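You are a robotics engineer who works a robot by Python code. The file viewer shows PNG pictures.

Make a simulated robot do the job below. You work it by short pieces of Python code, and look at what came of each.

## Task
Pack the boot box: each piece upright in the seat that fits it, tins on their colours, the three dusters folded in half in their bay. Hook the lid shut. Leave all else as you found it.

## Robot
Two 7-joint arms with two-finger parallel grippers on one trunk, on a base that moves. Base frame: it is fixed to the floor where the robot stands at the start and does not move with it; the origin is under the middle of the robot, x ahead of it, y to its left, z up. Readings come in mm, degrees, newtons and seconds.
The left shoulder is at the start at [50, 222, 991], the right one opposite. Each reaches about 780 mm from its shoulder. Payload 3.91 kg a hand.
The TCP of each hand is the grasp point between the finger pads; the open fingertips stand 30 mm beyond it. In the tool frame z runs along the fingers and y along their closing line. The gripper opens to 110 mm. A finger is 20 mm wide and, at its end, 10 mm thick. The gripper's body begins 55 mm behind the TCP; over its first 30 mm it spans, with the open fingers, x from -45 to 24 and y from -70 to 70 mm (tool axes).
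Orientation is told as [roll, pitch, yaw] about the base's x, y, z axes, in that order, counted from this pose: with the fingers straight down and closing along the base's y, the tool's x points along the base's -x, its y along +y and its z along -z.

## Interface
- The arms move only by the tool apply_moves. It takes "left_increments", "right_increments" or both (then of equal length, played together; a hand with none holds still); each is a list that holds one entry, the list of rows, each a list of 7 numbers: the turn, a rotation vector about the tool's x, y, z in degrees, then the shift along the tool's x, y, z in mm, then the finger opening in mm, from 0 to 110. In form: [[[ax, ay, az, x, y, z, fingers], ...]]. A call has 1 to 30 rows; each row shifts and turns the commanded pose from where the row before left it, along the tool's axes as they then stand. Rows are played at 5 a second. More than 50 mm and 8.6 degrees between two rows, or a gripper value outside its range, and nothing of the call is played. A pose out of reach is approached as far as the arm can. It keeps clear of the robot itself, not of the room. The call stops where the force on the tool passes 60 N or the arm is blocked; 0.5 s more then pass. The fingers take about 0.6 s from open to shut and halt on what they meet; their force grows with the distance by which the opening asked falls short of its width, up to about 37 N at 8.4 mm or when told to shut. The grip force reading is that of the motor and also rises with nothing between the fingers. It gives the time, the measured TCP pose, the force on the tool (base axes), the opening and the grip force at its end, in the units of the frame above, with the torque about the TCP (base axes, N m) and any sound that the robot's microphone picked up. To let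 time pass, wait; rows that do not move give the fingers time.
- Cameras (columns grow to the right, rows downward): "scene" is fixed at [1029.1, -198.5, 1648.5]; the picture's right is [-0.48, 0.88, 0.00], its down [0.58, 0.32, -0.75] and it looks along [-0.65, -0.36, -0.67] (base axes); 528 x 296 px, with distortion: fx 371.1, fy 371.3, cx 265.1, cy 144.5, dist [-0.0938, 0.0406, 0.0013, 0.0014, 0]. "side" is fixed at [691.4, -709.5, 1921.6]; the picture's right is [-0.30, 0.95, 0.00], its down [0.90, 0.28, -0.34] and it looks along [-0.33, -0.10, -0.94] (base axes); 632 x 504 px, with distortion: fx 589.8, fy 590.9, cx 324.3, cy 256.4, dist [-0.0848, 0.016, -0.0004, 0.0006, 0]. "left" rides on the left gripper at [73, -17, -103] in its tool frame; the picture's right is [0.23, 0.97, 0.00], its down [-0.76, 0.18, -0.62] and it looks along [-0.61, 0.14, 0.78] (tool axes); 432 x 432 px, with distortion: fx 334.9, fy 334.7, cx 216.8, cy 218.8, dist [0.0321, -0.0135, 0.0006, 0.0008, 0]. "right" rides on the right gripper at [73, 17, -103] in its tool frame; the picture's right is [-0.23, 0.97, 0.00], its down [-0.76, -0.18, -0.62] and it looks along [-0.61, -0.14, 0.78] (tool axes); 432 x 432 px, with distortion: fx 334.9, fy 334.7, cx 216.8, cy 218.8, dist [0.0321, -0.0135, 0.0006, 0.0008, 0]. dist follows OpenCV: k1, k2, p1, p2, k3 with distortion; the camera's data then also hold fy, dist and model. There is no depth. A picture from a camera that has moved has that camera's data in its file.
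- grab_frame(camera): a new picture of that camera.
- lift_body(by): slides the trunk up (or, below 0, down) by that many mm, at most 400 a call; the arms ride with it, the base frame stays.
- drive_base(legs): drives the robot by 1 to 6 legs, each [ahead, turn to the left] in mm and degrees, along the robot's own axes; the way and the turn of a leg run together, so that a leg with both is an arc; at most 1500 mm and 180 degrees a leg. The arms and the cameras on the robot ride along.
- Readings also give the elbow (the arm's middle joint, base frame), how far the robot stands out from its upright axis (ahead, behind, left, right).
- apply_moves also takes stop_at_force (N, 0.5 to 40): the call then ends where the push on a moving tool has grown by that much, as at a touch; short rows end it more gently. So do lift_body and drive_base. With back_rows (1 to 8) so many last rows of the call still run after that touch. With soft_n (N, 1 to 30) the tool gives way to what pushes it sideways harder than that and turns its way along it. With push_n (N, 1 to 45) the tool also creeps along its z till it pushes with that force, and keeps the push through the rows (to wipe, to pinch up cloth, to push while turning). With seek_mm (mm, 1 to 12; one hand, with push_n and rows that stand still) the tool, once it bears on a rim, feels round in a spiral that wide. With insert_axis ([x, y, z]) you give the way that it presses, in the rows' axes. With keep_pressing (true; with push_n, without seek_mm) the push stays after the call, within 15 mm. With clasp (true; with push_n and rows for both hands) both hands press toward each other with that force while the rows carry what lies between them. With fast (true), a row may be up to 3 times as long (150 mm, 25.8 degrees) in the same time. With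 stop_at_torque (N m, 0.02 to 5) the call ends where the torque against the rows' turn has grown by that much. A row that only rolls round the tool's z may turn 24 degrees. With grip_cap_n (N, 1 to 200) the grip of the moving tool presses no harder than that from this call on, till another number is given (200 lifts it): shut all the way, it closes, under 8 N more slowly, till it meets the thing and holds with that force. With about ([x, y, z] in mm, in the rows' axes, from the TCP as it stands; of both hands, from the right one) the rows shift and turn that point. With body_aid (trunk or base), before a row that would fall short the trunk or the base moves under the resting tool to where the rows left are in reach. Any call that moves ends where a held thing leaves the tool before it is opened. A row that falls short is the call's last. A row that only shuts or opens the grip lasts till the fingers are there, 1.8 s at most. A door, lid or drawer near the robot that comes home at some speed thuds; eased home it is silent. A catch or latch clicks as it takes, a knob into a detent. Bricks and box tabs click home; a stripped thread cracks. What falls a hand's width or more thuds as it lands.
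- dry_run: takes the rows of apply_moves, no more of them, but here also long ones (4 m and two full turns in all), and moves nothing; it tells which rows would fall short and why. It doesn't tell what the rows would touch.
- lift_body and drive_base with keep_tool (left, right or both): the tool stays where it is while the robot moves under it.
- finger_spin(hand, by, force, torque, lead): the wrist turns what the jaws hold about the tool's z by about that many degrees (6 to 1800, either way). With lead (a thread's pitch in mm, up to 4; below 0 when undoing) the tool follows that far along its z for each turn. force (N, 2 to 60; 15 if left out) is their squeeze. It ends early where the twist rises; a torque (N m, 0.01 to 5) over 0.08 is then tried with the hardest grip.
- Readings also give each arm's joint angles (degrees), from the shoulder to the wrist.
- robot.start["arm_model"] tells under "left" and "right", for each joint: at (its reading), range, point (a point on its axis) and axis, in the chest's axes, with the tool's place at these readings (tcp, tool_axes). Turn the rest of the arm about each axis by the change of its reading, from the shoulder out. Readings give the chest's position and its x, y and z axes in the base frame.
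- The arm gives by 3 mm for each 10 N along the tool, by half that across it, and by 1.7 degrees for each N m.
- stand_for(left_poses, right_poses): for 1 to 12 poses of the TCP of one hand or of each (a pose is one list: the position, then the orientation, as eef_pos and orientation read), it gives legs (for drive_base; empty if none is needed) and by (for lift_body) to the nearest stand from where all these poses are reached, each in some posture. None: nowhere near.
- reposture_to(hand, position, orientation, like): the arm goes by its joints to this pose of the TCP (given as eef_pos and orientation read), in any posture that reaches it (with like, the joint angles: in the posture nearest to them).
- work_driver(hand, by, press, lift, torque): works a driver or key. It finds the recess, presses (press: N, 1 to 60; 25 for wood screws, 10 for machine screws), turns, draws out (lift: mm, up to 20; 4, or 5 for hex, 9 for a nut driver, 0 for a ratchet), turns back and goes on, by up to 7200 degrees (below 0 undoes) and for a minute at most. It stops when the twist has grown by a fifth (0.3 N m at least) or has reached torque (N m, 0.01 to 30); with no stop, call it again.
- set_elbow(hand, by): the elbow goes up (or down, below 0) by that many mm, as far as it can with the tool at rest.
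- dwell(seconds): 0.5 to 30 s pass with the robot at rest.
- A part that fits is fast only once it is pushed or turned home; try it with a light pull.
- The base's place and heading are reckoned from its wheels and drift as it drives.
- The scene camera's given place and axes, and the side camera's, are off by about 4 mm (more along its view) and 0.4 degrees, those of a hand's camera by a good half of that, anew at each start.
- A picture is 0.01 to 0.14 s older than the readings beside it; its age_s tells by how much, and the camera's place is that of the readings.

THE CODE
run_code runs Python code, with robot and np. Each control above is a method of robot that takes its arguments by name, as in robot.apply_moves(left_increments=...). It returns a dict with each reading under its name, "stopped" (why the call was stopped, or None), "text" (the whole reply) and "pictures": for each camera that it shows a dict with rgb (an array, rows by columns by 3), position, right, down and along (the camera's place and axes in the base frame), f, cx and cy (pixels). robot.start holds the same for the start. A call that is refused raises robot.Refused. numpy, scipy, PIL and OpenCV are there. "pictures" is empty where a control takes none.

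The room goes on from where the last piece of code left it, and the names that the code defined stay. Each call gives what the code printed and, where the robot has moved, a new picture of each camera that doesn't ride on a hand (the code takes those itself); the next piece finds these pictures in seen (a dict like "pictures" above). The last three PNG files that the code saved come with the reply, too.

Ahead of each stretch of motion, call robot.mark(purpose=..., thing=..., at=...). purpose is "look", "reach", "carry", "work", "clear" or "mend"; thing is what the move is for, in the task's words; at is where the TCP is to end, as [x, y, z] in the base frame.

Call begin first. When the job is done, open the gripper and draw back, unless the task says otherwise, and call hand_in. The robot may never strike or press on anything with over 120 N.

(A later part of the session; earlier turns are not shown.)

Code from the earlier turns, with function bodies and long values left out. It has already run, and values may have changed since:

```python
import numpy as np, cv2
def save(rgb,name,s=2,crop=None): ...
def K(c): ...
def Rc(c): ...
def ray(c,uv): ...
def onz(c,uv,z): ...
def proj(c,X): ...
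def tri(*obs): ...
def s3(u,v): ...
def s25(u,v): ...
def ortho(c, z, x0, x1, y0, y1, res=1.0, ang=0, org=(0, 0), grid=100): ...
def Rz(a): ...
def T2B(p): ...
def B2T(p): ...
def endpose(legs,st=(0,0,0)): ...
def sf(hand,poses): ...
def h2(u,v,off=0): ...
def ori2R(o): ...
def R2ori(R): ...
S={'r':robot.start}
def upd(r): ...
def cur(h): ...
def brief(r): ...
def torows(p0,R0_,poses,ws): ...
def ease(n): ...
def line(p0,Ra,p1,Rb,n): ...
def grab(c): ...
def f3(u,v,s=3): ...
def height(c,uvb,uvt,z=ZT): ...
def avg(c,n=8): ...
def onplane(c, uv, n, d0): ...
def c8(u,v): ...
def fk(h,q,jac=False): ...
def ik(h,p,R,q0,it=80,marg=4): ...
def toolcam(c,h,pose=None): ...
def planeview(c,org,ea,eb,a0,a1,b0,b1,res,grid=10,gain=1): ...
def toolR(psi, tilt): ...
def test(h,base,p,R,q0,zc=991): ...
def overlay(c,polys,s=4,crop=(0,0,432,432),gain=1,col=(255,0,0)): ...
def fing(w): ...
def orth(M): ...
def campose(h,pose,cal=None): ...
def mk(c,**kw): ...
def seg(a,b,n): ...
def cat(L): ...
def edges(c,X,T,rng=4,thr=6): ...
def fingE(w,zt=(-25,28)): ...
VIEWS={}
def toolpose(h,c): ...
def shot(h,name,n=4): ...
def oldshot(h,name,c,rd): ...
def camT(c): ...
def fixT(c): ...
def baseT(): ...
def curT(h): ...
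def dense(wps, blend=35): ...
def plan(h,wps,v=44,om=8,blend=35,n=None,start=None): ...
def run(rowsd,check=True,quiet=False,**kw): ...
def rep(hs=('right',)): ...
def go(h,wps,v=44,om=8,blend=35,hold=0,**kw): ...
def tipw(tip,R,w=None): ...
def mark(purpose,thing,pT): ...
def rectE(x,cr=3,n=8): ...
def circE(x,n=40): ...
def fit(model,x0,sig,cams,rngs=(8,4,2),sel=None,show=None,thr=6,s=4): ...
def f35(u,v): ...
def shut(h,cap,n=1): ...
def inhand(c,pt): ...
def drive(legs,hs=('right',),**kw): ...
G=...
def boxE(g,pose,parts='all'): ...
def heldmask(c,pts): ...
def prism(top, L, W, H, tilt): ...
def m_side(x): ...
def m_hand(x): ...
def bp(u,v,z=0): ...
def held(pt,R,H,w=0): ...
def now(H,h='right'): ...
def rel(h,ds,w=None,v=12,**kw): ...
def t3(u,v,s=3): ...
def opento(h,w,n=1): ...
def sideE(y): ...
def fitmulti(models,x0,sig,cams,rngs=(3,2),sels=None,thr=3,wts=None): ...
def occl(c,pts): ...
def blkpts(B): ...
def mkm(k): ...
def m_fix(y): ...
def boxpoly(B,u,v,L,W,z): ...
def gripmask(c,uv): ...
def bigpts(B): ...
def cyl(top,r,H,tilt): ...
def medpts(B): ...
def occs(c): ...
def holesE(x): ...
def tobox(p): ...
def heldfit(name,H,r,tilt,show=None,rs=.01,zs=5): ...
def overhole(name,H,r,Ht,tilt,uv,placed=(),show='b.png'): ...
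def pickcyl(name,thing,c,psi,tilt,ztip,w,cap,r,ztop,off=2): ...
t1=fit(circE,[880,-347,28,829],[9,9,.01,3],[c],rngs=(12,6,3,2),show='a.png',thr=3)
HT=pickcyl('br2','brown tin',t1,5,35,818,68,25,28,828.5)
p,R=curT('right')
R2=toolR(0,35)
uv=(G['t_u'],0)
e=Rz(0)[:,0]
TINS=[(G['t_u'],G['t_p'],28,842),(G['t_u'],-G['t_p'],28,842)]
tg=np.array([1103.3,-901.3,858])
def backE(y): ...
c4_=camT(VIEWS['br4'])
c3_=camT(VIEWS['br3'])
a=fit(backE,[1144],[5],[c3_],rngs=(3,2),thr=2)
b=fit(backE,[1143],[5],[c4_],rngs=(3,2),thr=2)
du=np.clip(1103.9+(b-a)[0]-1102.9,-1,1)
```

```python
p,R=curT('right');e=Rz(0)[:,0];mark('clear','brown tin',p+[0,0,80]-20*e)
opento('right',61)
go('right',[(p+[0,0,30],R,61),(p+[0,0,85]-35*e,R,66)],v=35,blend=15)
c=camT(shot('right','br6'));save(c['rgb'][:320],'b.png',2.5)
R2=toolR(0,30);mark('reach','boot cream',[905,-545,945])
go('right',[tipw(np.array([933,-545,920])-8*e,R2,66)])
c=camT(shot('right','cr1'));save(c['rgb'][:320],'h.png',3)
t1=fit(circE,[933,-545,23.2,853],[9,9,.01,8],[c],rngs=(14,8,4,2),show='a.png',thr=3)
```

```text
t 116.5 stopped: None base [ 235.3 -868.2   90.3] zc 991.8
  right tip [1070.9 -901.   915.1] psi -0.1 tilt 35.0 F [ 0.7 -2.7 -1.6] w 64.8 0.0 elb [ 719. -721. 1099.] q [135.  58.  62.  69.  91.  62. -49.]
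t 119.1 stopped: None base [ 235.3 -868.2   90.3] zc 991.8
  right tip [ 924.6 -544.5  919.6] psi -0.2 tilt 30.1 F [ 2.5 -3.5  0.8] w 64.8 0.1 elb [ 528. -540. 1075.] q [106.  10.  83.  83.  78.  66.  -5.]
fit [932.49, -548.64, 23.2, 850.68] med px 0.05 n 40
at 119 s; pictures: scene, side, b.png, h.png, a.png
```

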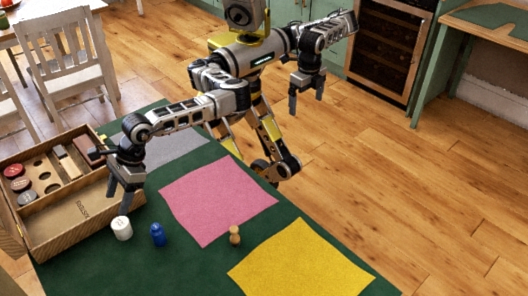

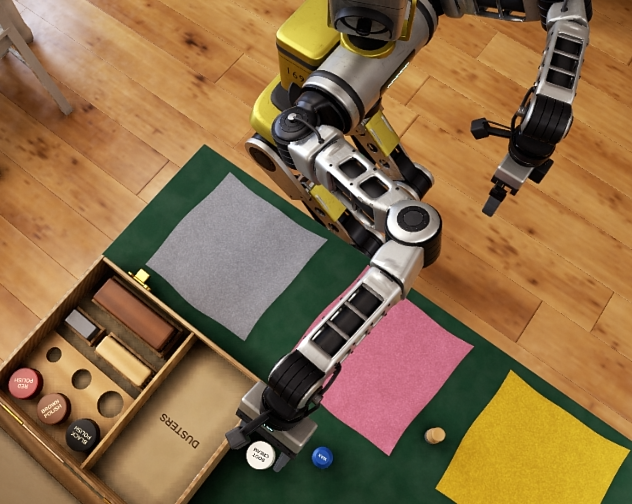

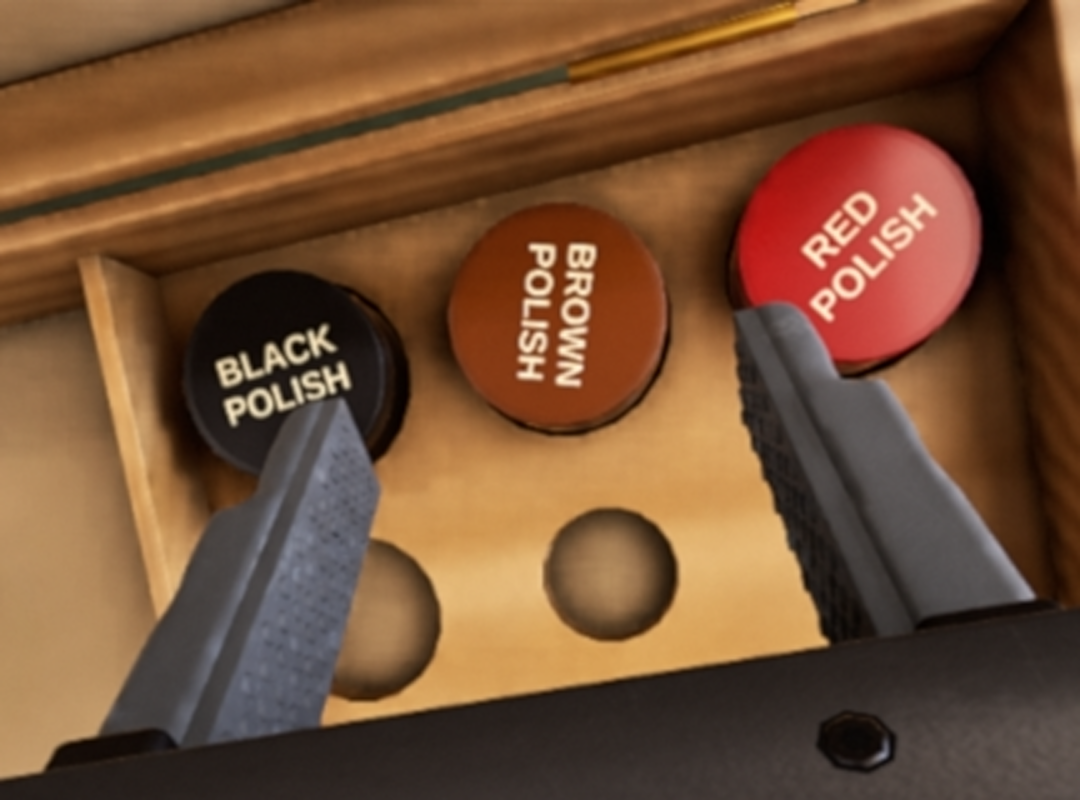

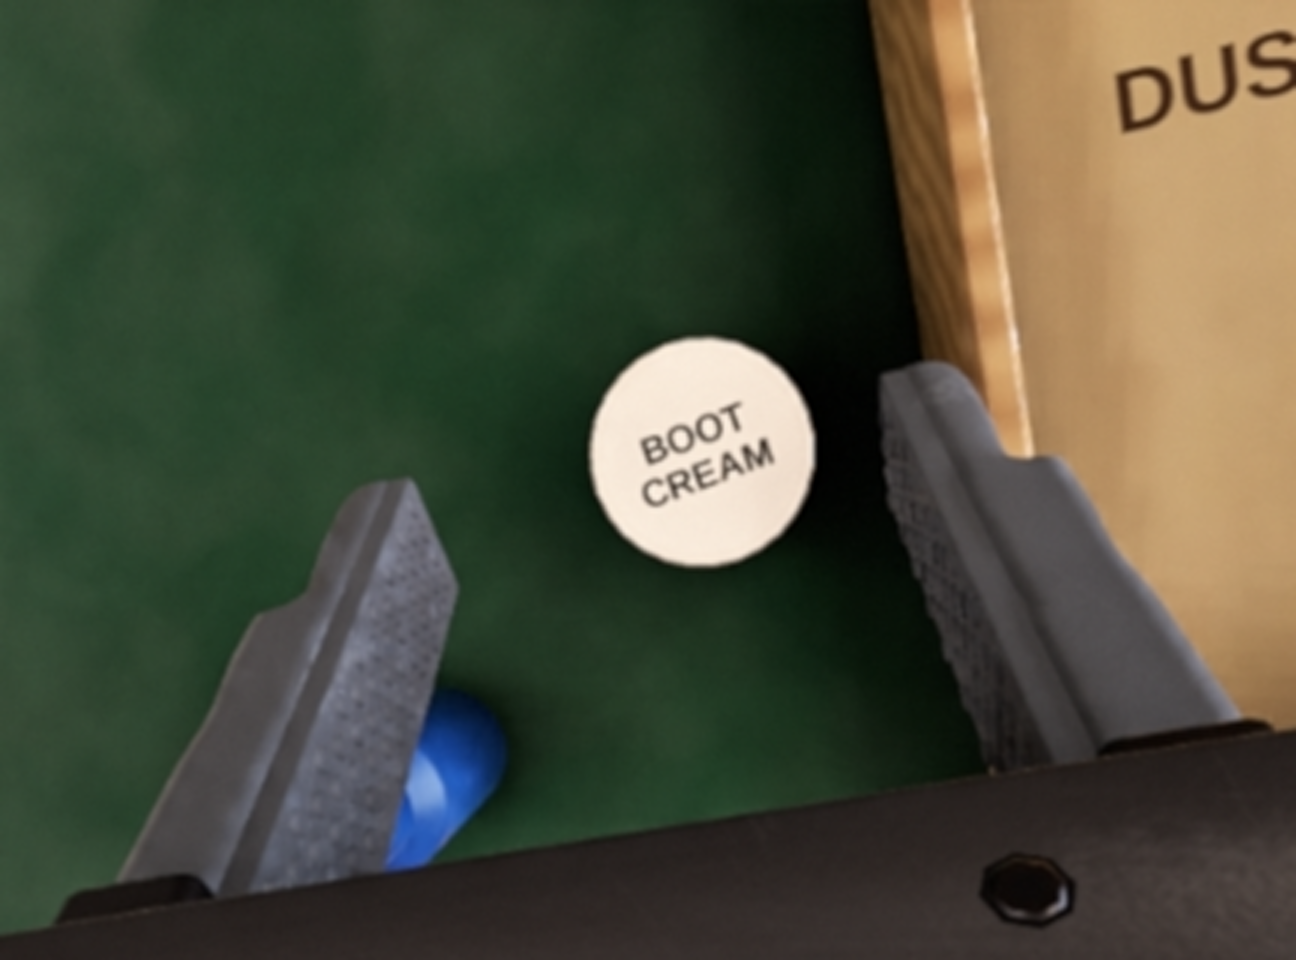

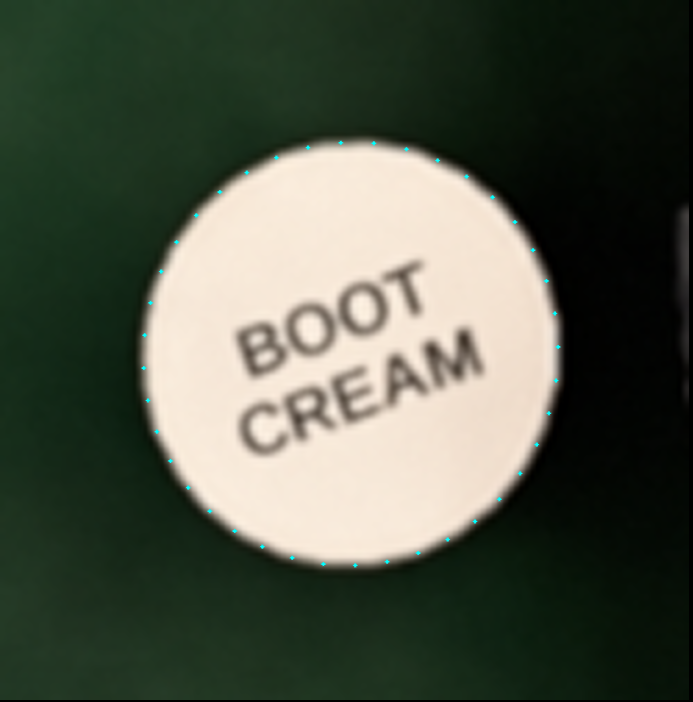

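```python
HC=pickcyl('cr2','boot cream',t1,0,30,828,58,20,23.1,851)
w=S['r']['right_width'];assert 42<w<49
HC=heldfit('cr2',HC,(w+.6)/2,30,zs=4);print(toolR(0,30)@HC)
p,R=curT('right');R2=toolR(0,30);uv=(G['r_u'],G['t_p'])
mark('carry','boot cream',held(bp(*uv,862),R2,HC)[0])
go('right',[(p+[0,0,95],R,0),held(bp(*uv,938)-34*e,R2,HC)],blend=40)
TINS=[(G['t_u'],k*G['t_p'],28,842) for k in(1,0,-1)]
d=overhole('cr3',HC,23.2,55,30,uv,placed=TINS)
```

```text
t 120.4 stopped: None base [ 235.4 -868.2   90.3] zc 991.8
  right tip [ 934.6 -549.8  827.9] psi -0.0 tilt 29.8 F [ 2.2 -1.  -0.8] w 58.8 0.0 elb [ 537. -533. 1032.] q [98. 12. 92. 86. 86. 57. -8.]
t 121.6 stopped: None base [ 235.3 -868.2   90.3] zc 991.8
  right tip [ 933.7 -549.4  827.7] psi 0.5 tilt 29.8 F [ 1.9 -1.4 -1.2] w 45.5 16.9 elb [ 536. -533. 1032.] q [98. 12. 92. 86. 86. 57. -9.]
fit [13.3, -0.01, 23.1, -5.22] med px 0.13 n 40
in hand [14.   0.9 -2.7] [13.3 -0.  -5.2]
fit [13.3, -0.04, 23.05, -4.97] med px 0.12 n 40
[13.3 -0.  -5. ]
t 124.2 stopped: None base [ 235.4 -868.2   90.3] zc 991.8
  right tip [ 999.4 -825.4  916.1] psi -0.0 tilt 29.7 F [ 1.1 -0.  -2.1] w 45.5 17.4 elb [ 663. -647. 1125.] q [126.  40.  71.  88.  84.  63. -48.]
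fit [989.28, -901.85, -0.17, 819.7] med px 0.12 n 63
held [ 997.5 -825.7  937.2] seat [1033.5 -826.3    0. ] d [36.1 -0.6 -0. ]
at 124 s; pictures: scene, side, a.png, b.png
```

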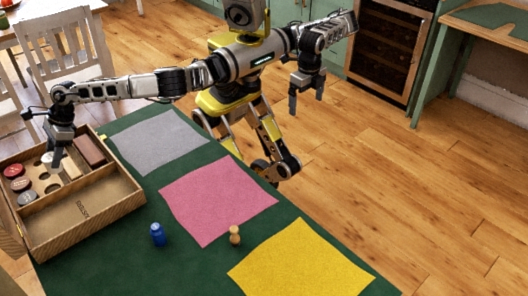

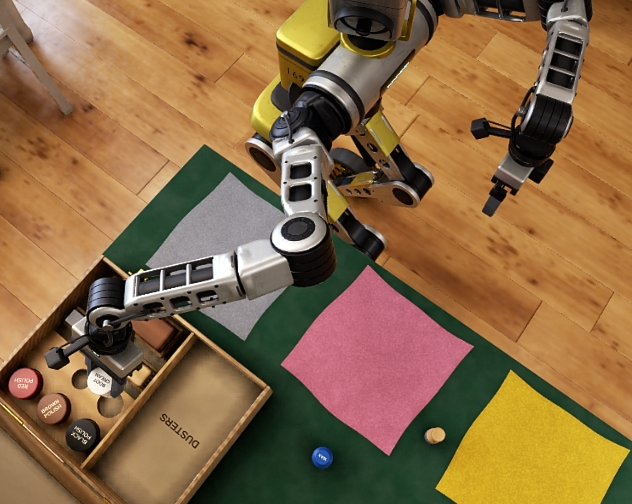

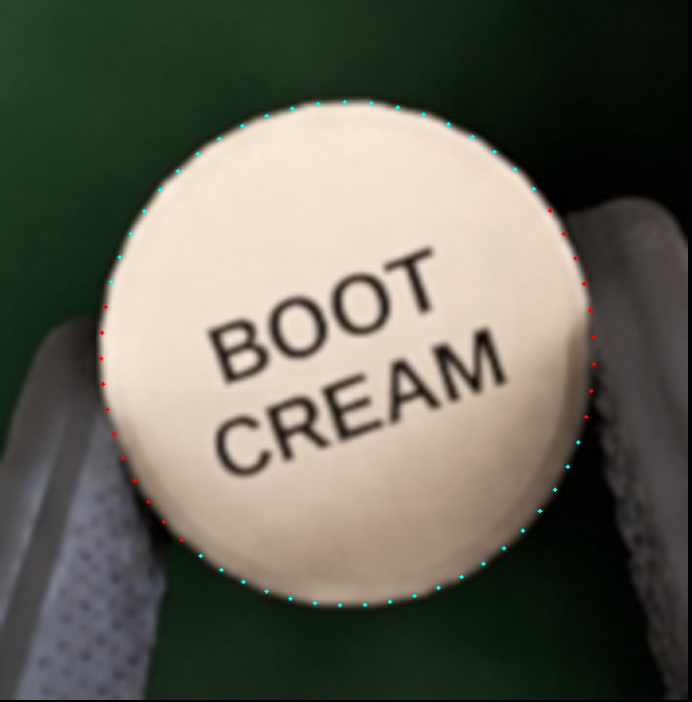

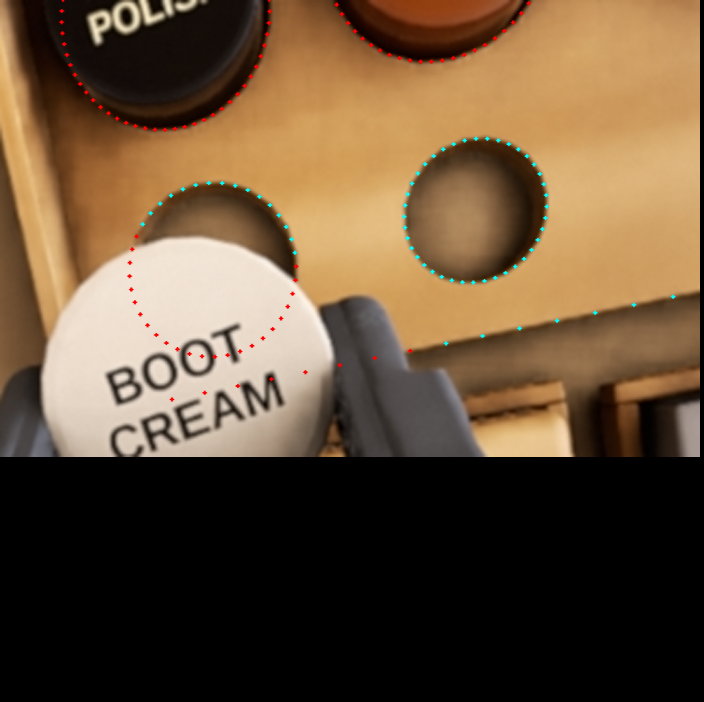

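```python
tg=np.array([1032.7,-826.3,879])
go('right',[held(tg+[0,0,25]-3*e,R2,HC),held(tg,R2,HC)],v=25,blend=25)
d=overhole('cr4',HC,23.2,55,30,uv,placed=TINS)
```

```text
t 125.7 stopped: None base [ 235.3 -868.2   90.3] zc 991.8
  right tip [1034.7 -826.3  858.3] psi -0.2 tilt 30.1 F [ 1.  -3.2  0.5] w 45.5 18.1 elb [ 691. -665. 1098.] q [124.  48.  80.  81.  87.  56. -47.]
fit [987.75, -901.14, -0.24, 819.44] med px 0.20 n 48
held [1032.7 -826.6  879.4] seat [1032.1 -825.7    0. ] d [-0.6  0.9 -0. ]
at 126 s; pictures: scene, side, b.png
```

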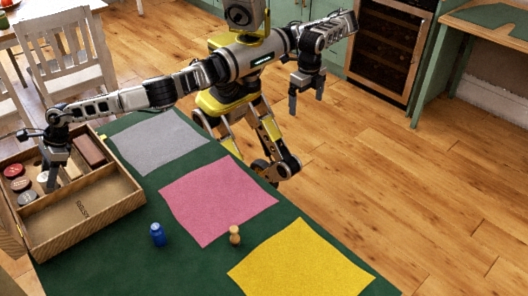

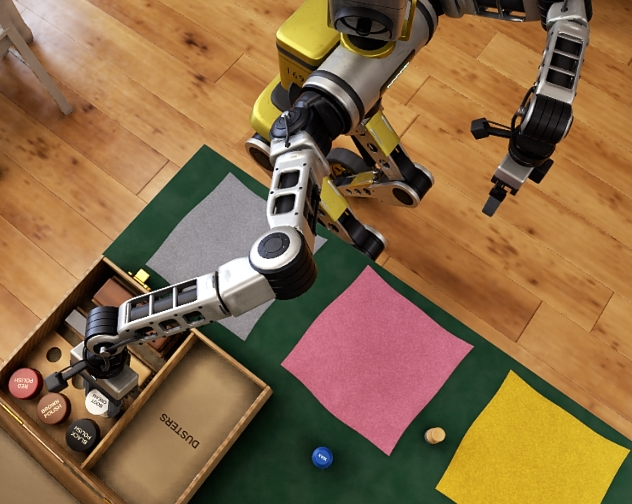

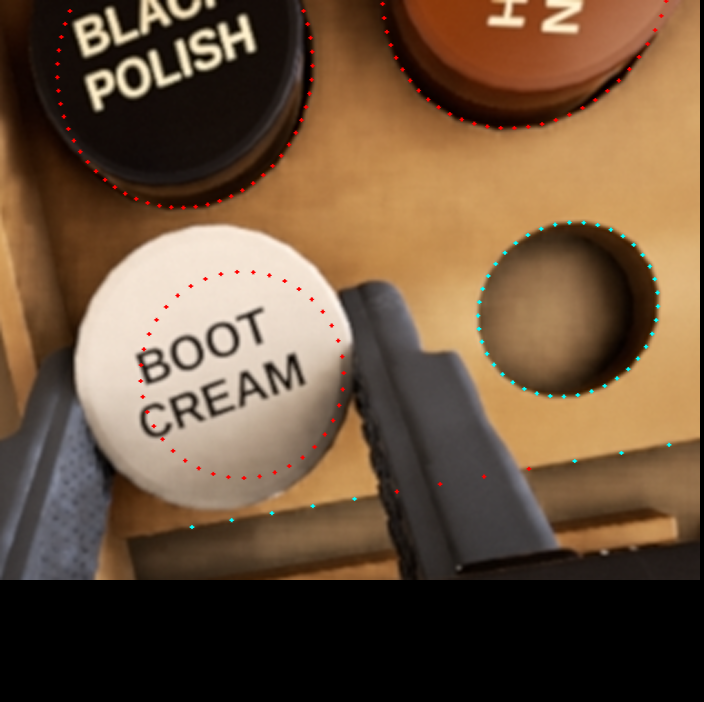

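```python
rel('right',[[-.4,.8,-2],[0,0,-22]],v=6,stop_at_force=6)
print(now(HC),S['r']['right_wrist_torque'])
assert now(HC)[2]<863
p,R=curT('right');mark('clear','boot cream',p+[-15,0,85])
opento('right',52)
go('right',[(p+[0,0,45],R,52),(p+[-20,0,92],R,56)],v=35,blend=15)
c=camT(shot('right','cr6'));save(c['rgb'][:320],'b.png',2.5)
mark('reach','wax bottle',[845,-455,950])
go('right',[tipw(np.array([870,-456,925])-8*e,R2,56)])
c=camT(shot('right','wx1'));save(c['rgb'][:320],'h.png',3)
t1=fit(circE,[870,-456,17.5,848],[9,9,.01,8],[c],rngs=(10,6,3,2),show='a.png',thr=3)
```

```text
t 127.7 stopped: stopped in row 6 (right hand): the force on the tool changed by as much as was asked; the commanded pose now lies on the row's line, as far along as the tool got base [ 235.3 -868.2   90.3] zc 991.8
  right tip [1034.5 -825.9  838.8] psi -0.0 tilt 30.3 F [ 1.1 -1.7 -1. ] w 45.5 17.9 elb [ 693. -664. 1093.] q [123.  48.  83.  82.  89.  53. -49.]
  > stopped in row 6 (right hand): the force on the tool changed by as much as was asked; the commanded pose now lies on the row's line, as far along as the tool got
[1032.6 -825.9  859.8] [0.18, 0.0, 0.25]
t 129.8 stopped: None base [ 235.3 -868.2   90.3] zc 991.8
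  right tip [1013.7 -825.6  931.3] psi -0.0 tilt 30.3 F [ 2.3 -0.8 -0.9] w 55.5 0.1 elb [ 669. -656. 1125.] q [128.  42.  69.  83.  83.  65. -45.]
t 132.7 stopped: None base [ 235.3 -868.2   90.3] zc 991.8
  right tip [ 861.9 -455.8  923.2] psi -0.0 tilt 30.4 F [ 1.4 -1.4 -1.7] w 55.5 0.1 elb [ 478. -526. 1052.] q [101.   0.  80.  78.  75.  72.  11.]
fit [870.33, -460.08, 17.5, 855.33] med px 0.05 n 40
at 133 s; pictures: scene, side, b.png, h.png, a.png
```

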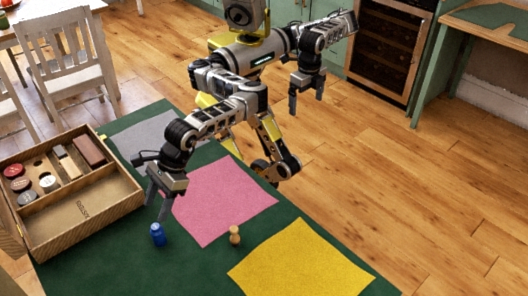

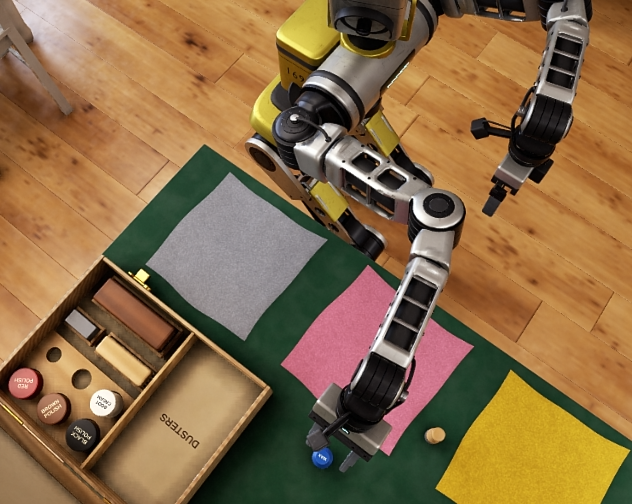

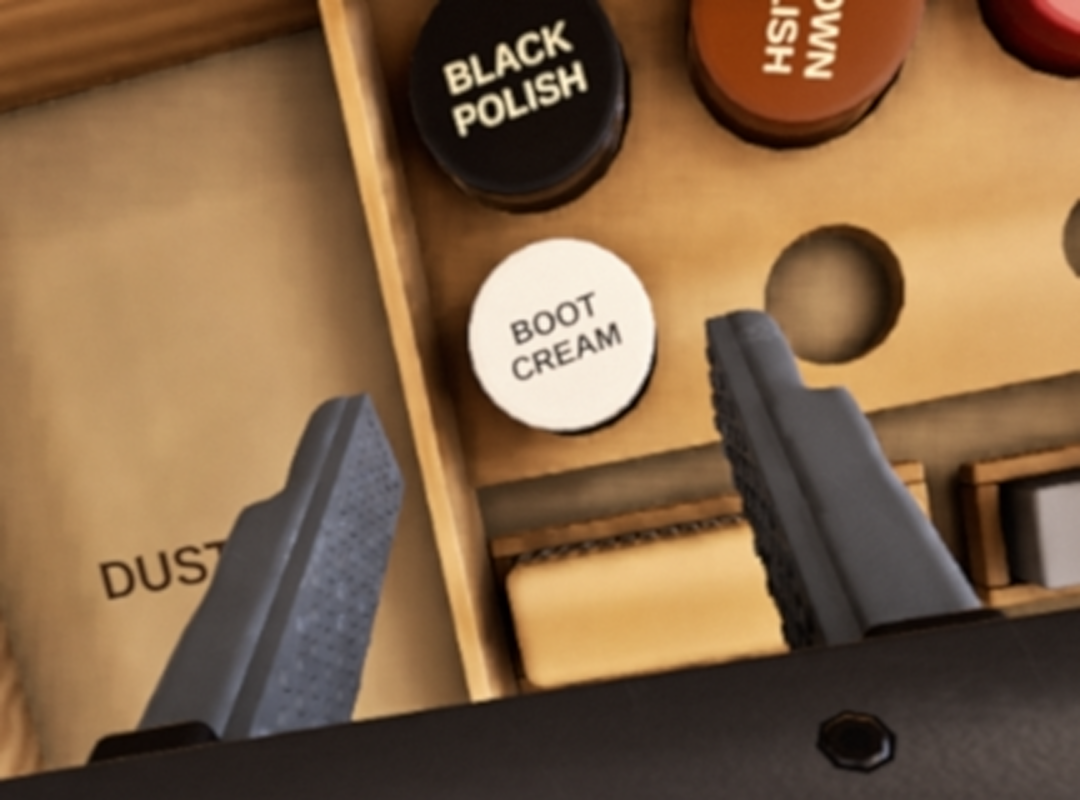

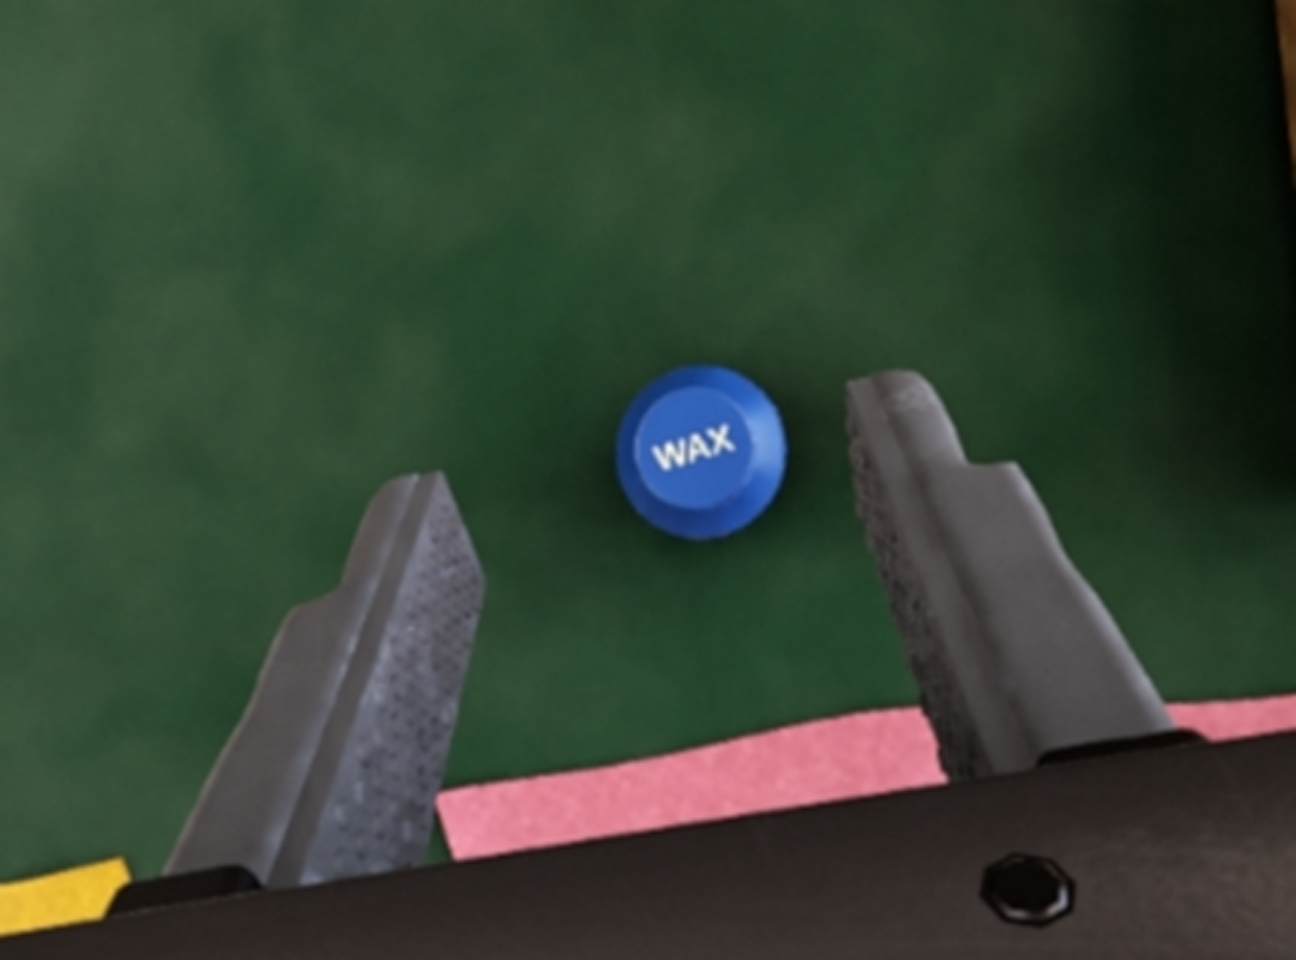

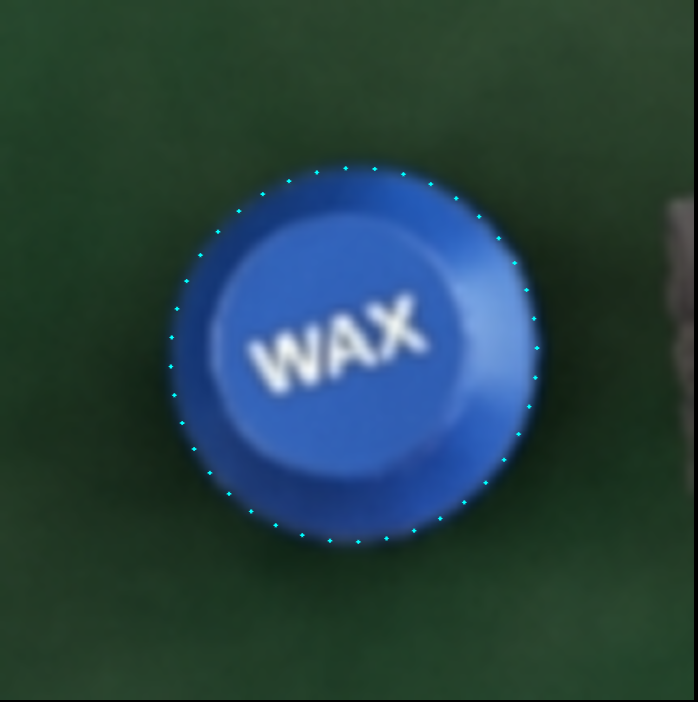

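```python
HW=pickcyl('wx2','wax bottle',[870.4,-459.9],0,30,824,48,13,17.8,849)
w=S['r']['right_width'];assert 32<w<38
HW=heldfit('wx2',HW,(w+.5)/2,30,zs=4);print(toolR(0,30)@HW);z0=now(HW)[2];print(z0)
p,R=curT('right');uv=(G['r_u'],0)
mark('carry','wax bottle',held(bp(*uv,860),R2,HW)[0])
go('right',[(p+[0,0,100],R,0),held(bp(*uv,z0+90)-34*e,R2,HW)],blend=40)
PL=TINS+[(G['r_u'],G['t_p'],23.2,862)]
d=overhole('wx3',HW,18,52,30,uv,placed=PL)
```

```text
t 134.1 stopped: None base [ 235.3 -868.2   90.3] zc 991.8
  right tip [ 872.5 -459.   824.1] psi -0.2 tilt 30.0 F [ 2.4 -1.5 -1.3] w 48.5 0.0 elb [ 480. -521. 1004.] q [92.  1. 88. 81. 84. 62.  9.]
t 135.6 stopped: None base [ 235.3 -868.2   90.3] zc 991.8
  right tip [ 873.1 -459.7  824.2] psi -0.2 tilt 30.0 F [ 3.1 -2.  -1.5] w 34.8 10.6 elb [ 481. -520. 1004.] q [92.  1. 88. 81. 84. 62.  9.]
fit [12.17, 0.33, 17.8, -2.56] med px 0.12 n 36
in hand [12.6  0.1 -1.2] [12.2  0.3 -2.6]
fit [12.15, 0.2, 17.65, -1.57] med px 0.12 n 36
[12.1  0.2 -1.6]
848.6306291836997
t 139.2 stopped: None base [ 235.4 -868.2   90.3] zc 992.3
  right tip [1000.8 -900.8  914.1] psi 0.3 tilt 29.8 F [ 1.7 -0.5  0.1] w 34.4 10.9 elb [ 693. -691. 1124.] q [133.  49.  63.  86.  87.  66. -57.]
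fit [989.21, -901.38, -0.14, 819.38] med px 0.12 n 70
held [ 997.8 -900.8  938.5] seat [1033.2 -901.5    0. ] d [35.5 -0.7 -0. ]
at 139 s; pictures: scene, side, a.png, b.png
```

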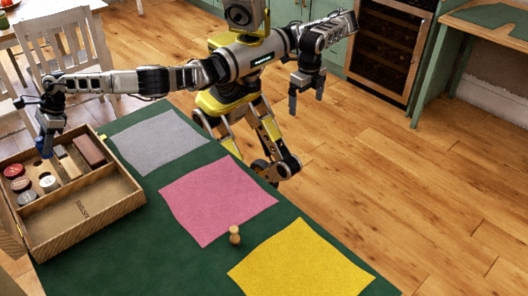

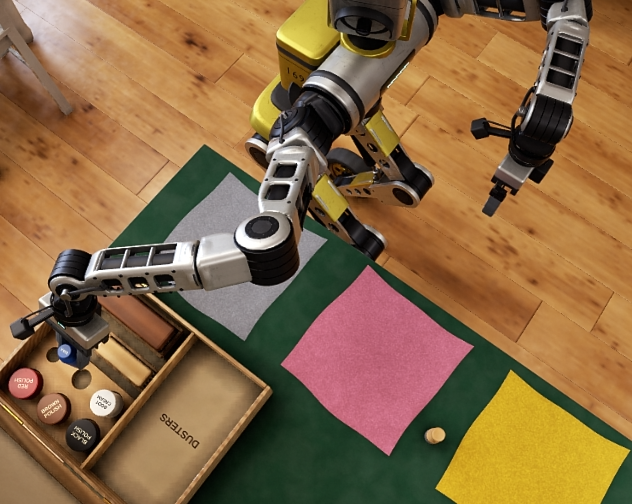

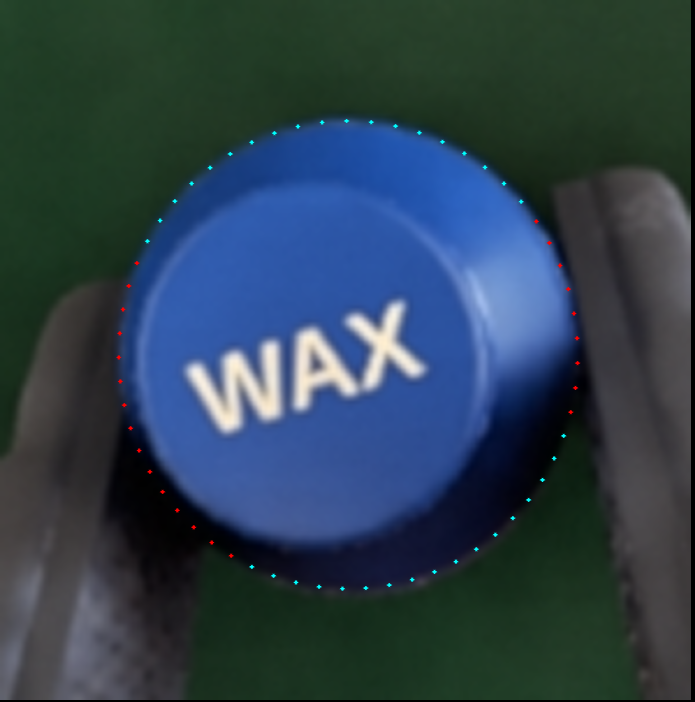

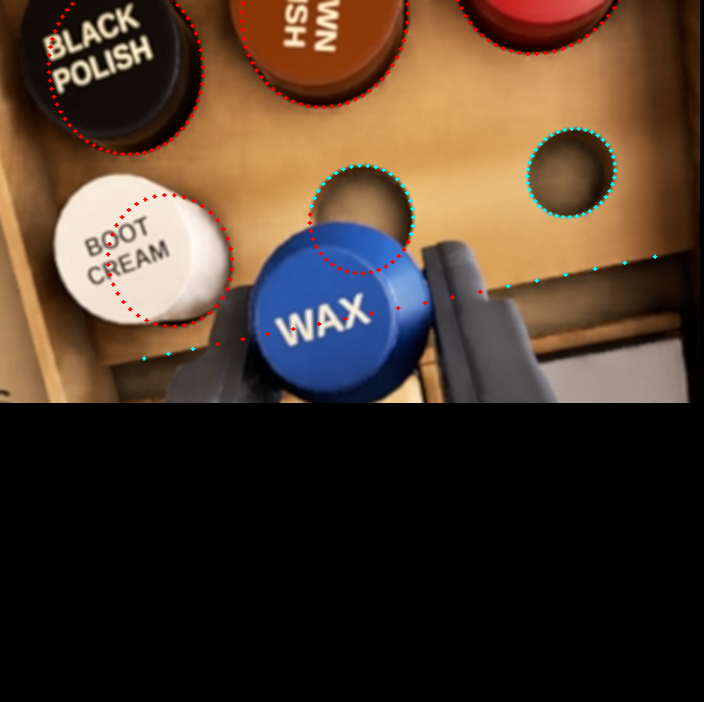

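```python
tg=np.array([1032.1,-901.2,z0+30])
go('right',[held(tg+[0,0,25]-3*e,R2,HW),held(tg,R2,HW)],v=25,blend=25)
H3=None
d=overhole('wx4',HW,18,52,30,uv,placed=PL)
H3=heldfit('wx4',HW,17.65,30,zs=1);print(toolR(0,30)@(H3-HW))
assert np.linalg.norm(d)<2.5 and np.linalg.norm((toolR(0,30)@(H3-HW))[:2])<.8
rel('right',[[d[0],d[1],-2],[0,0,-22]],v=6,stop_at_force=6)
print(now(HW)[2]-z0,S['r']['right_wrist_torque'])
```

```text
t 140.5 stopped: None base [ 235.4 -868.2   90.3] zc 992.3
  right tip [1035.6 -901.1  854.9] psi 0.1 tilt 30.2 F [ 1.4 -3.2 -1.7] w 34.4 11.2 elb [ 715. -711. 1098.] q [132.  56.  71.  79.  90.  58. -56.]
fit [987.86, -900.73, -0.21, 818.51] med px 0.16 n 49
held [1032.3 -901.1  879.3] seat [1031.9 -900.9    0. ] d [-0.4  0.2 -0. ]
fit [11.91, 0.21, 17.65, -1.64] med px 0.15 n 37
[-0.2  0.  -0.1]
t 142.3 stopped: stopped in row 6 (right hand): the force on the tool changed by as much as was asked; the commanded pose now lies on the row's line, as far along as the tool got base [ 235.3 -868.2   90.3] zc 992.2
  right tip [1035.  -901.4  835.4] psi 0.0 tilt 30.2 F [ 0.7 -1.8  1.1] w 34.4 10.8 elb [ 718. -712. 1093.] q [132.  57.  74.  80.  90.  56. -58.]
  > stopped in row 6 (right hand): the force on the tool changed by as much as was asked; the commanded pose now lies on the row's line, as far along as the tool got
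11.141756411333063 [0.2, 0.16, 0.2]
at 142 s; pictures: scene, side, b.png
```

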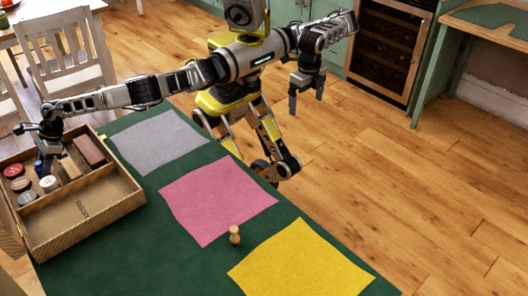

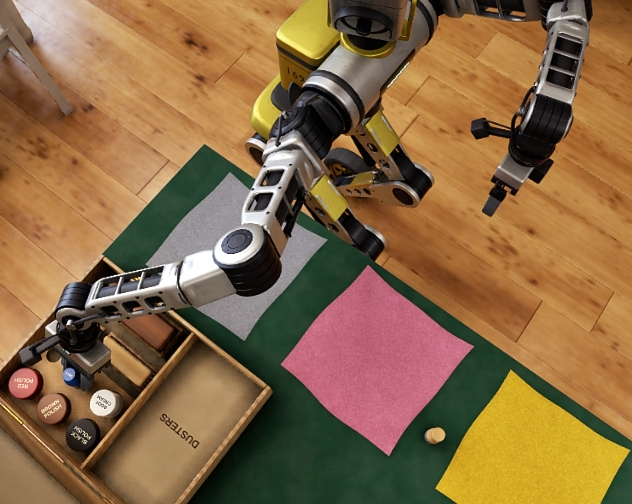

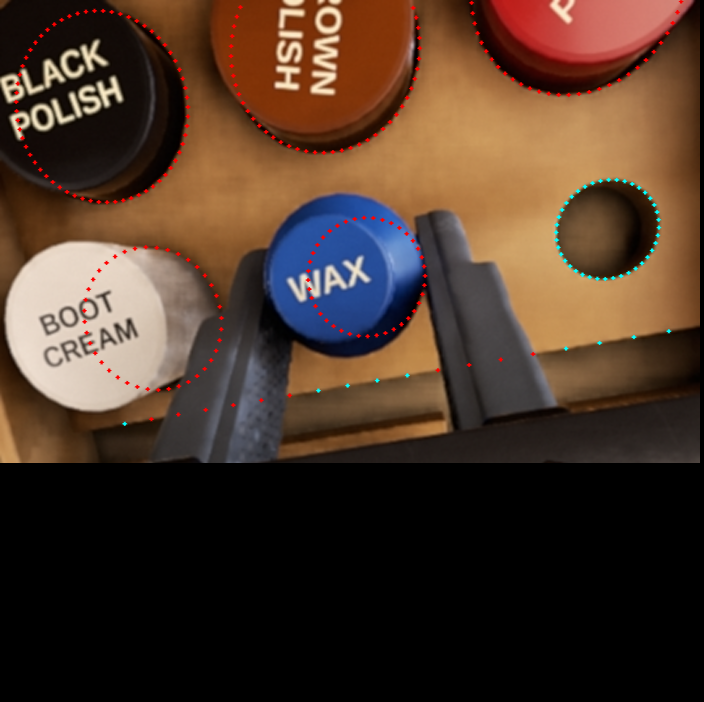

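```python
p,R=curT('right');mark('clear','wax bottle',p+[-20,0,90])
opento('right',42)
go('right',[(p+[-6,0,45],R,44),(p+[-25,0,95],R,48)],v=35,blend=15)
c=camT(shot('right','wx6'));save(c['rgb'][:320],'b.png',2.5)
R2=toolR(20,30);e=Rz(20)[:,0];mark('reach','dauber',[690,-330,950])
go('right',[tipw(np.array([719,-320,920])-8*e,R2,48)])
c=camT(shot('right','db1'))
c_=camT(VIEWS['r1']);o=np.array([724,-317,797.]);n=o-c_['position'];n[2]=0;n/=np.linalg.norm(n)
pv=planeview(c_,o,[n[1],-n[0],0],[0,0,-1],-30,30,-85,11,.1)
save(np.hstack([cv2.resize(c['rgb'][:320,60:380],None,fx=3,fy=3,interpolation=cv2.INTER_CUBIC),pv]),'h.png',1)
```

```text
t 144.4 stopped: None base [ 235.3 -868.2   90.3] zc 992.3
  right tip [1009.3 -901.7  930.1] psi -0.1 tilt 30.1 F [ 2.3 -0.4 -0.5] w 47.0 0.0 elb [ 696. -697. 1125.] q [135.  50.  60.  82.  86.  68. -54.]
t 149.4 stopped: None base [ 235.2 -868.3   90.3] zc 991.9
  right tip [ 713.3 -322.1  919.8] psi 19.8 tilt 30.0 F [ 0.3 -2.6 -0.7] w 47.0 0.1 elb [ 423. -523.  964.] q [ 82. -10.  51.  72. 103.  93.  15.]
at 149 s; pictures: scene, side, b.png, h.png
```

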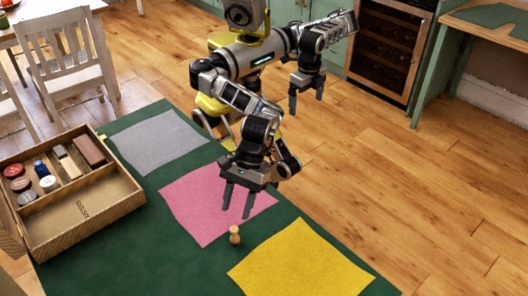

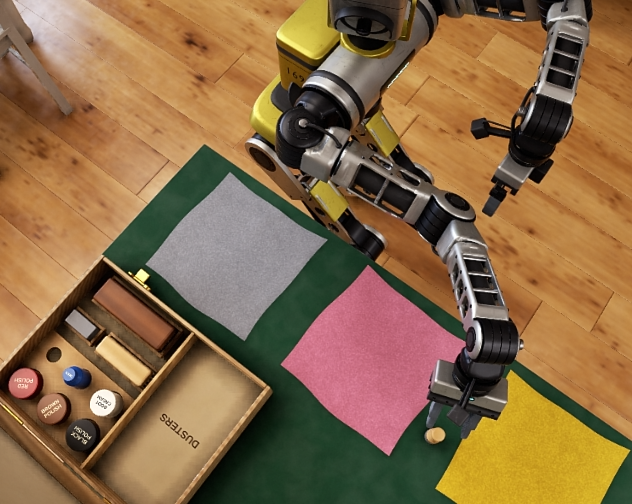

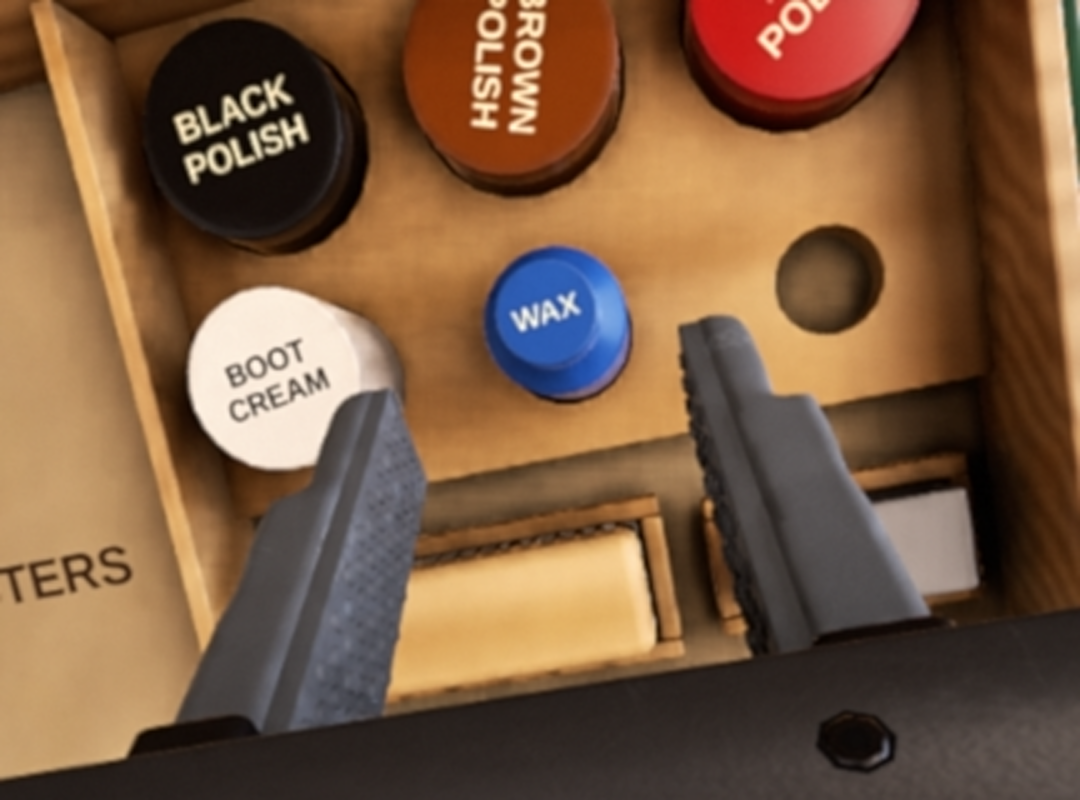

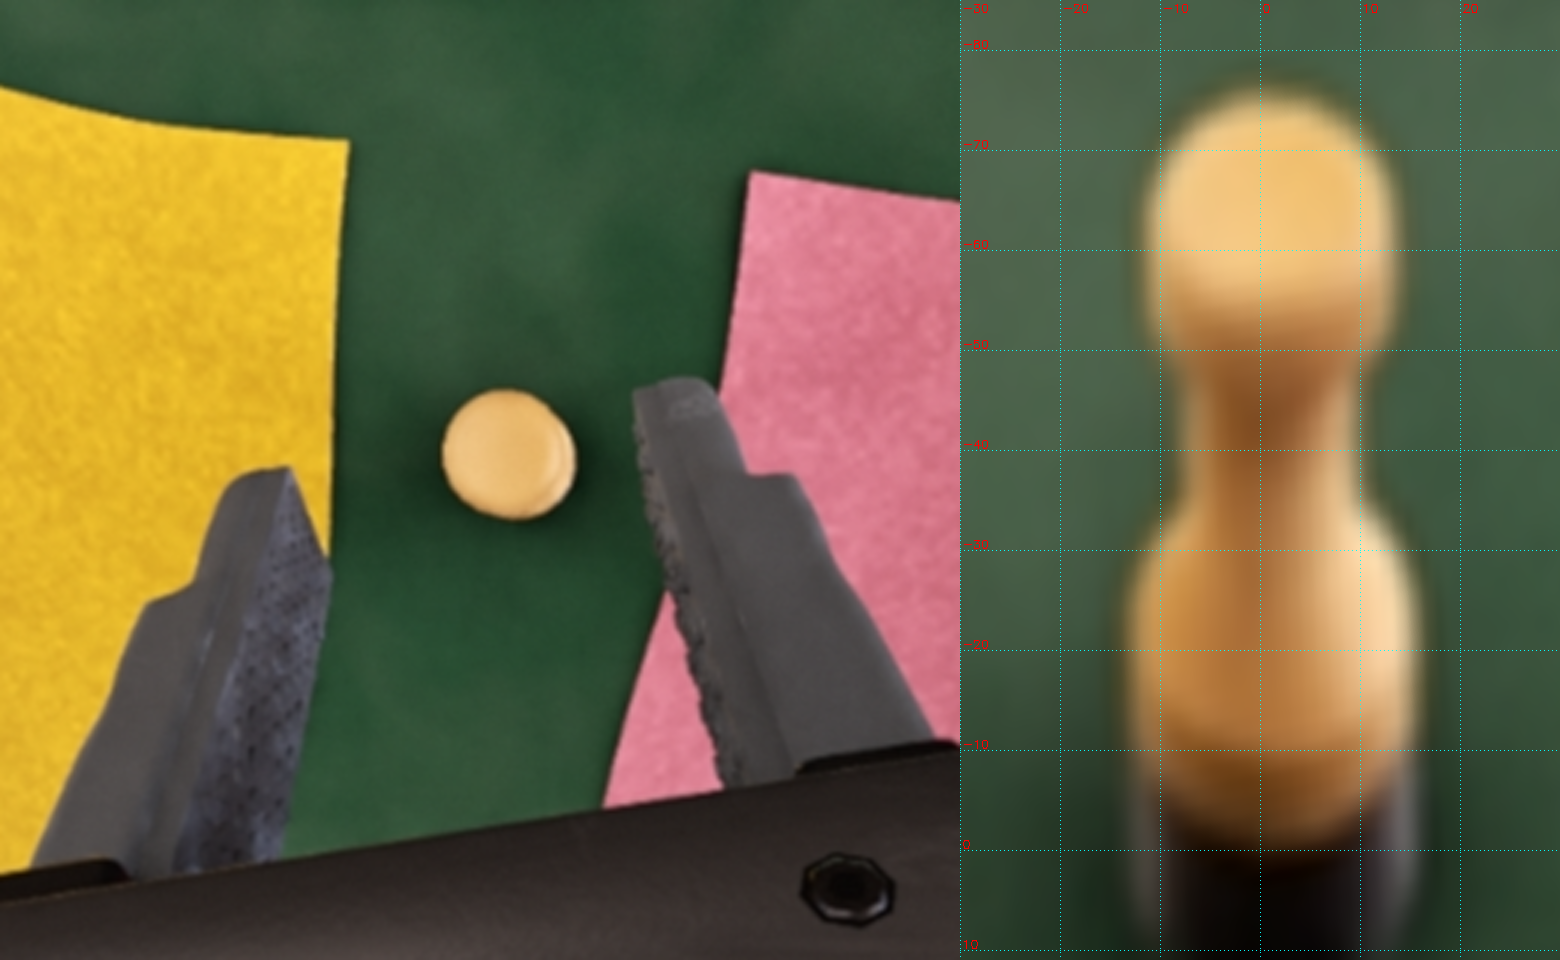

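```python
c=camT(VIEWS['db1'])
k0=onz(c,t3(60*3+505,451),862);print(k0)
t1=fit(circE,[k0[0],k0[1],11.5,861],[5,5,1,.01],[c],rngs=(3,2),show='b.png',thr=3)
HD=pickcyl('db2','dauber',t1,20,30,849,40,15,11.6,861)
w=S['r']['right_width'];assert 20<w<26
HD=heldfit('db2',HD,(w+.6)/2,30,zs=4,show='a.png');print(toolR(0,30)@HD);z0=now(HD)[2];print(z0)
p,R=curT('right');uv=(G['r_u'],-G['t_p']);R2=toolR(0,30);e=Rz(0)[:,0]
mark('carry','dauber',held(bp(*uv,872),R2,HD)[0])
go('right',[(p+[0,0,100],R,0),held([900,-700,z0+105],toolR(8,30),HD),held(bp(*uv+np.array([0,0]),z0+95)-30*e,R2,HD)],blend=50)
PL=TINS+[(G['r_u'],G['t_p'],23.2,862),(G['r_u'],0,17.7,862),(G['r_u'],0,11,880)]
d=overhole('db3',HD,14,65,30,uv,placed=PL)
save(VIEWS['db3']['rgb'][:320],'h.png',3)
```

```text
[ 721.7 -321.3  862. ]
fit [721.36, -320.98, 12.13, 861.0] med px 0.08 n 39
t 150.6 stopped: None base [ 235.3 -868.2   90.3] zc 991.9
  right tip [ 723.7 -320.1  848.4] psi 20.1 tilt 29.9 F [ 1.4 -2.6  0.3] w 40.0 0.1 elb [ 419. -529.  925.] q [ 75. -10.  55.  75. 107.  86.  15.]
t 151.9 stopped: None base [ 235.3 -868.2   90.3] zc 991.9
  right tip [ 723.8 -320.1  848.1] psi 20.1 tilt 29.8 F [ 1.4 -2.6  0.3] w 22.9 14.1 elb [ 419. -529.  925.] q [ 75. -10.  55.  75. 107.  86.  15.]
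fit [11.84, -0.08, 11.6, -9.09] med px 0.12 n 30
in hand [ 12.8   0.1 -13. ] [11.8 -0.1 -9.1]
fit [11.86, 0.12, 11.75, -10.64] med px 0.14 n 30
[ 11.9   0.1 -10.6]
863.4149000131504
t 156.9 stopped: None base [ 235.3 -868.2   90.3] zc 992.3
  right tip [1004.5 -977.3  942.4] psi -0.1 tilt 30.0 F [ 1.  -1.  -0.4] w 22.9 14.0 elb [ 745. -751. 1036.] q [114.  72.  49.  76. 113.  94. -55.]
fit [989.85, -900.6, -0.2, 818.92] med px 0.12 n 29
held [1001.1 -977.4  957.8] seat [1033.6 -976.4    0. ] d [32.5  1.  -0. ]
at 157 s; pictures: scene, side, a.png, b.png, h.png
```

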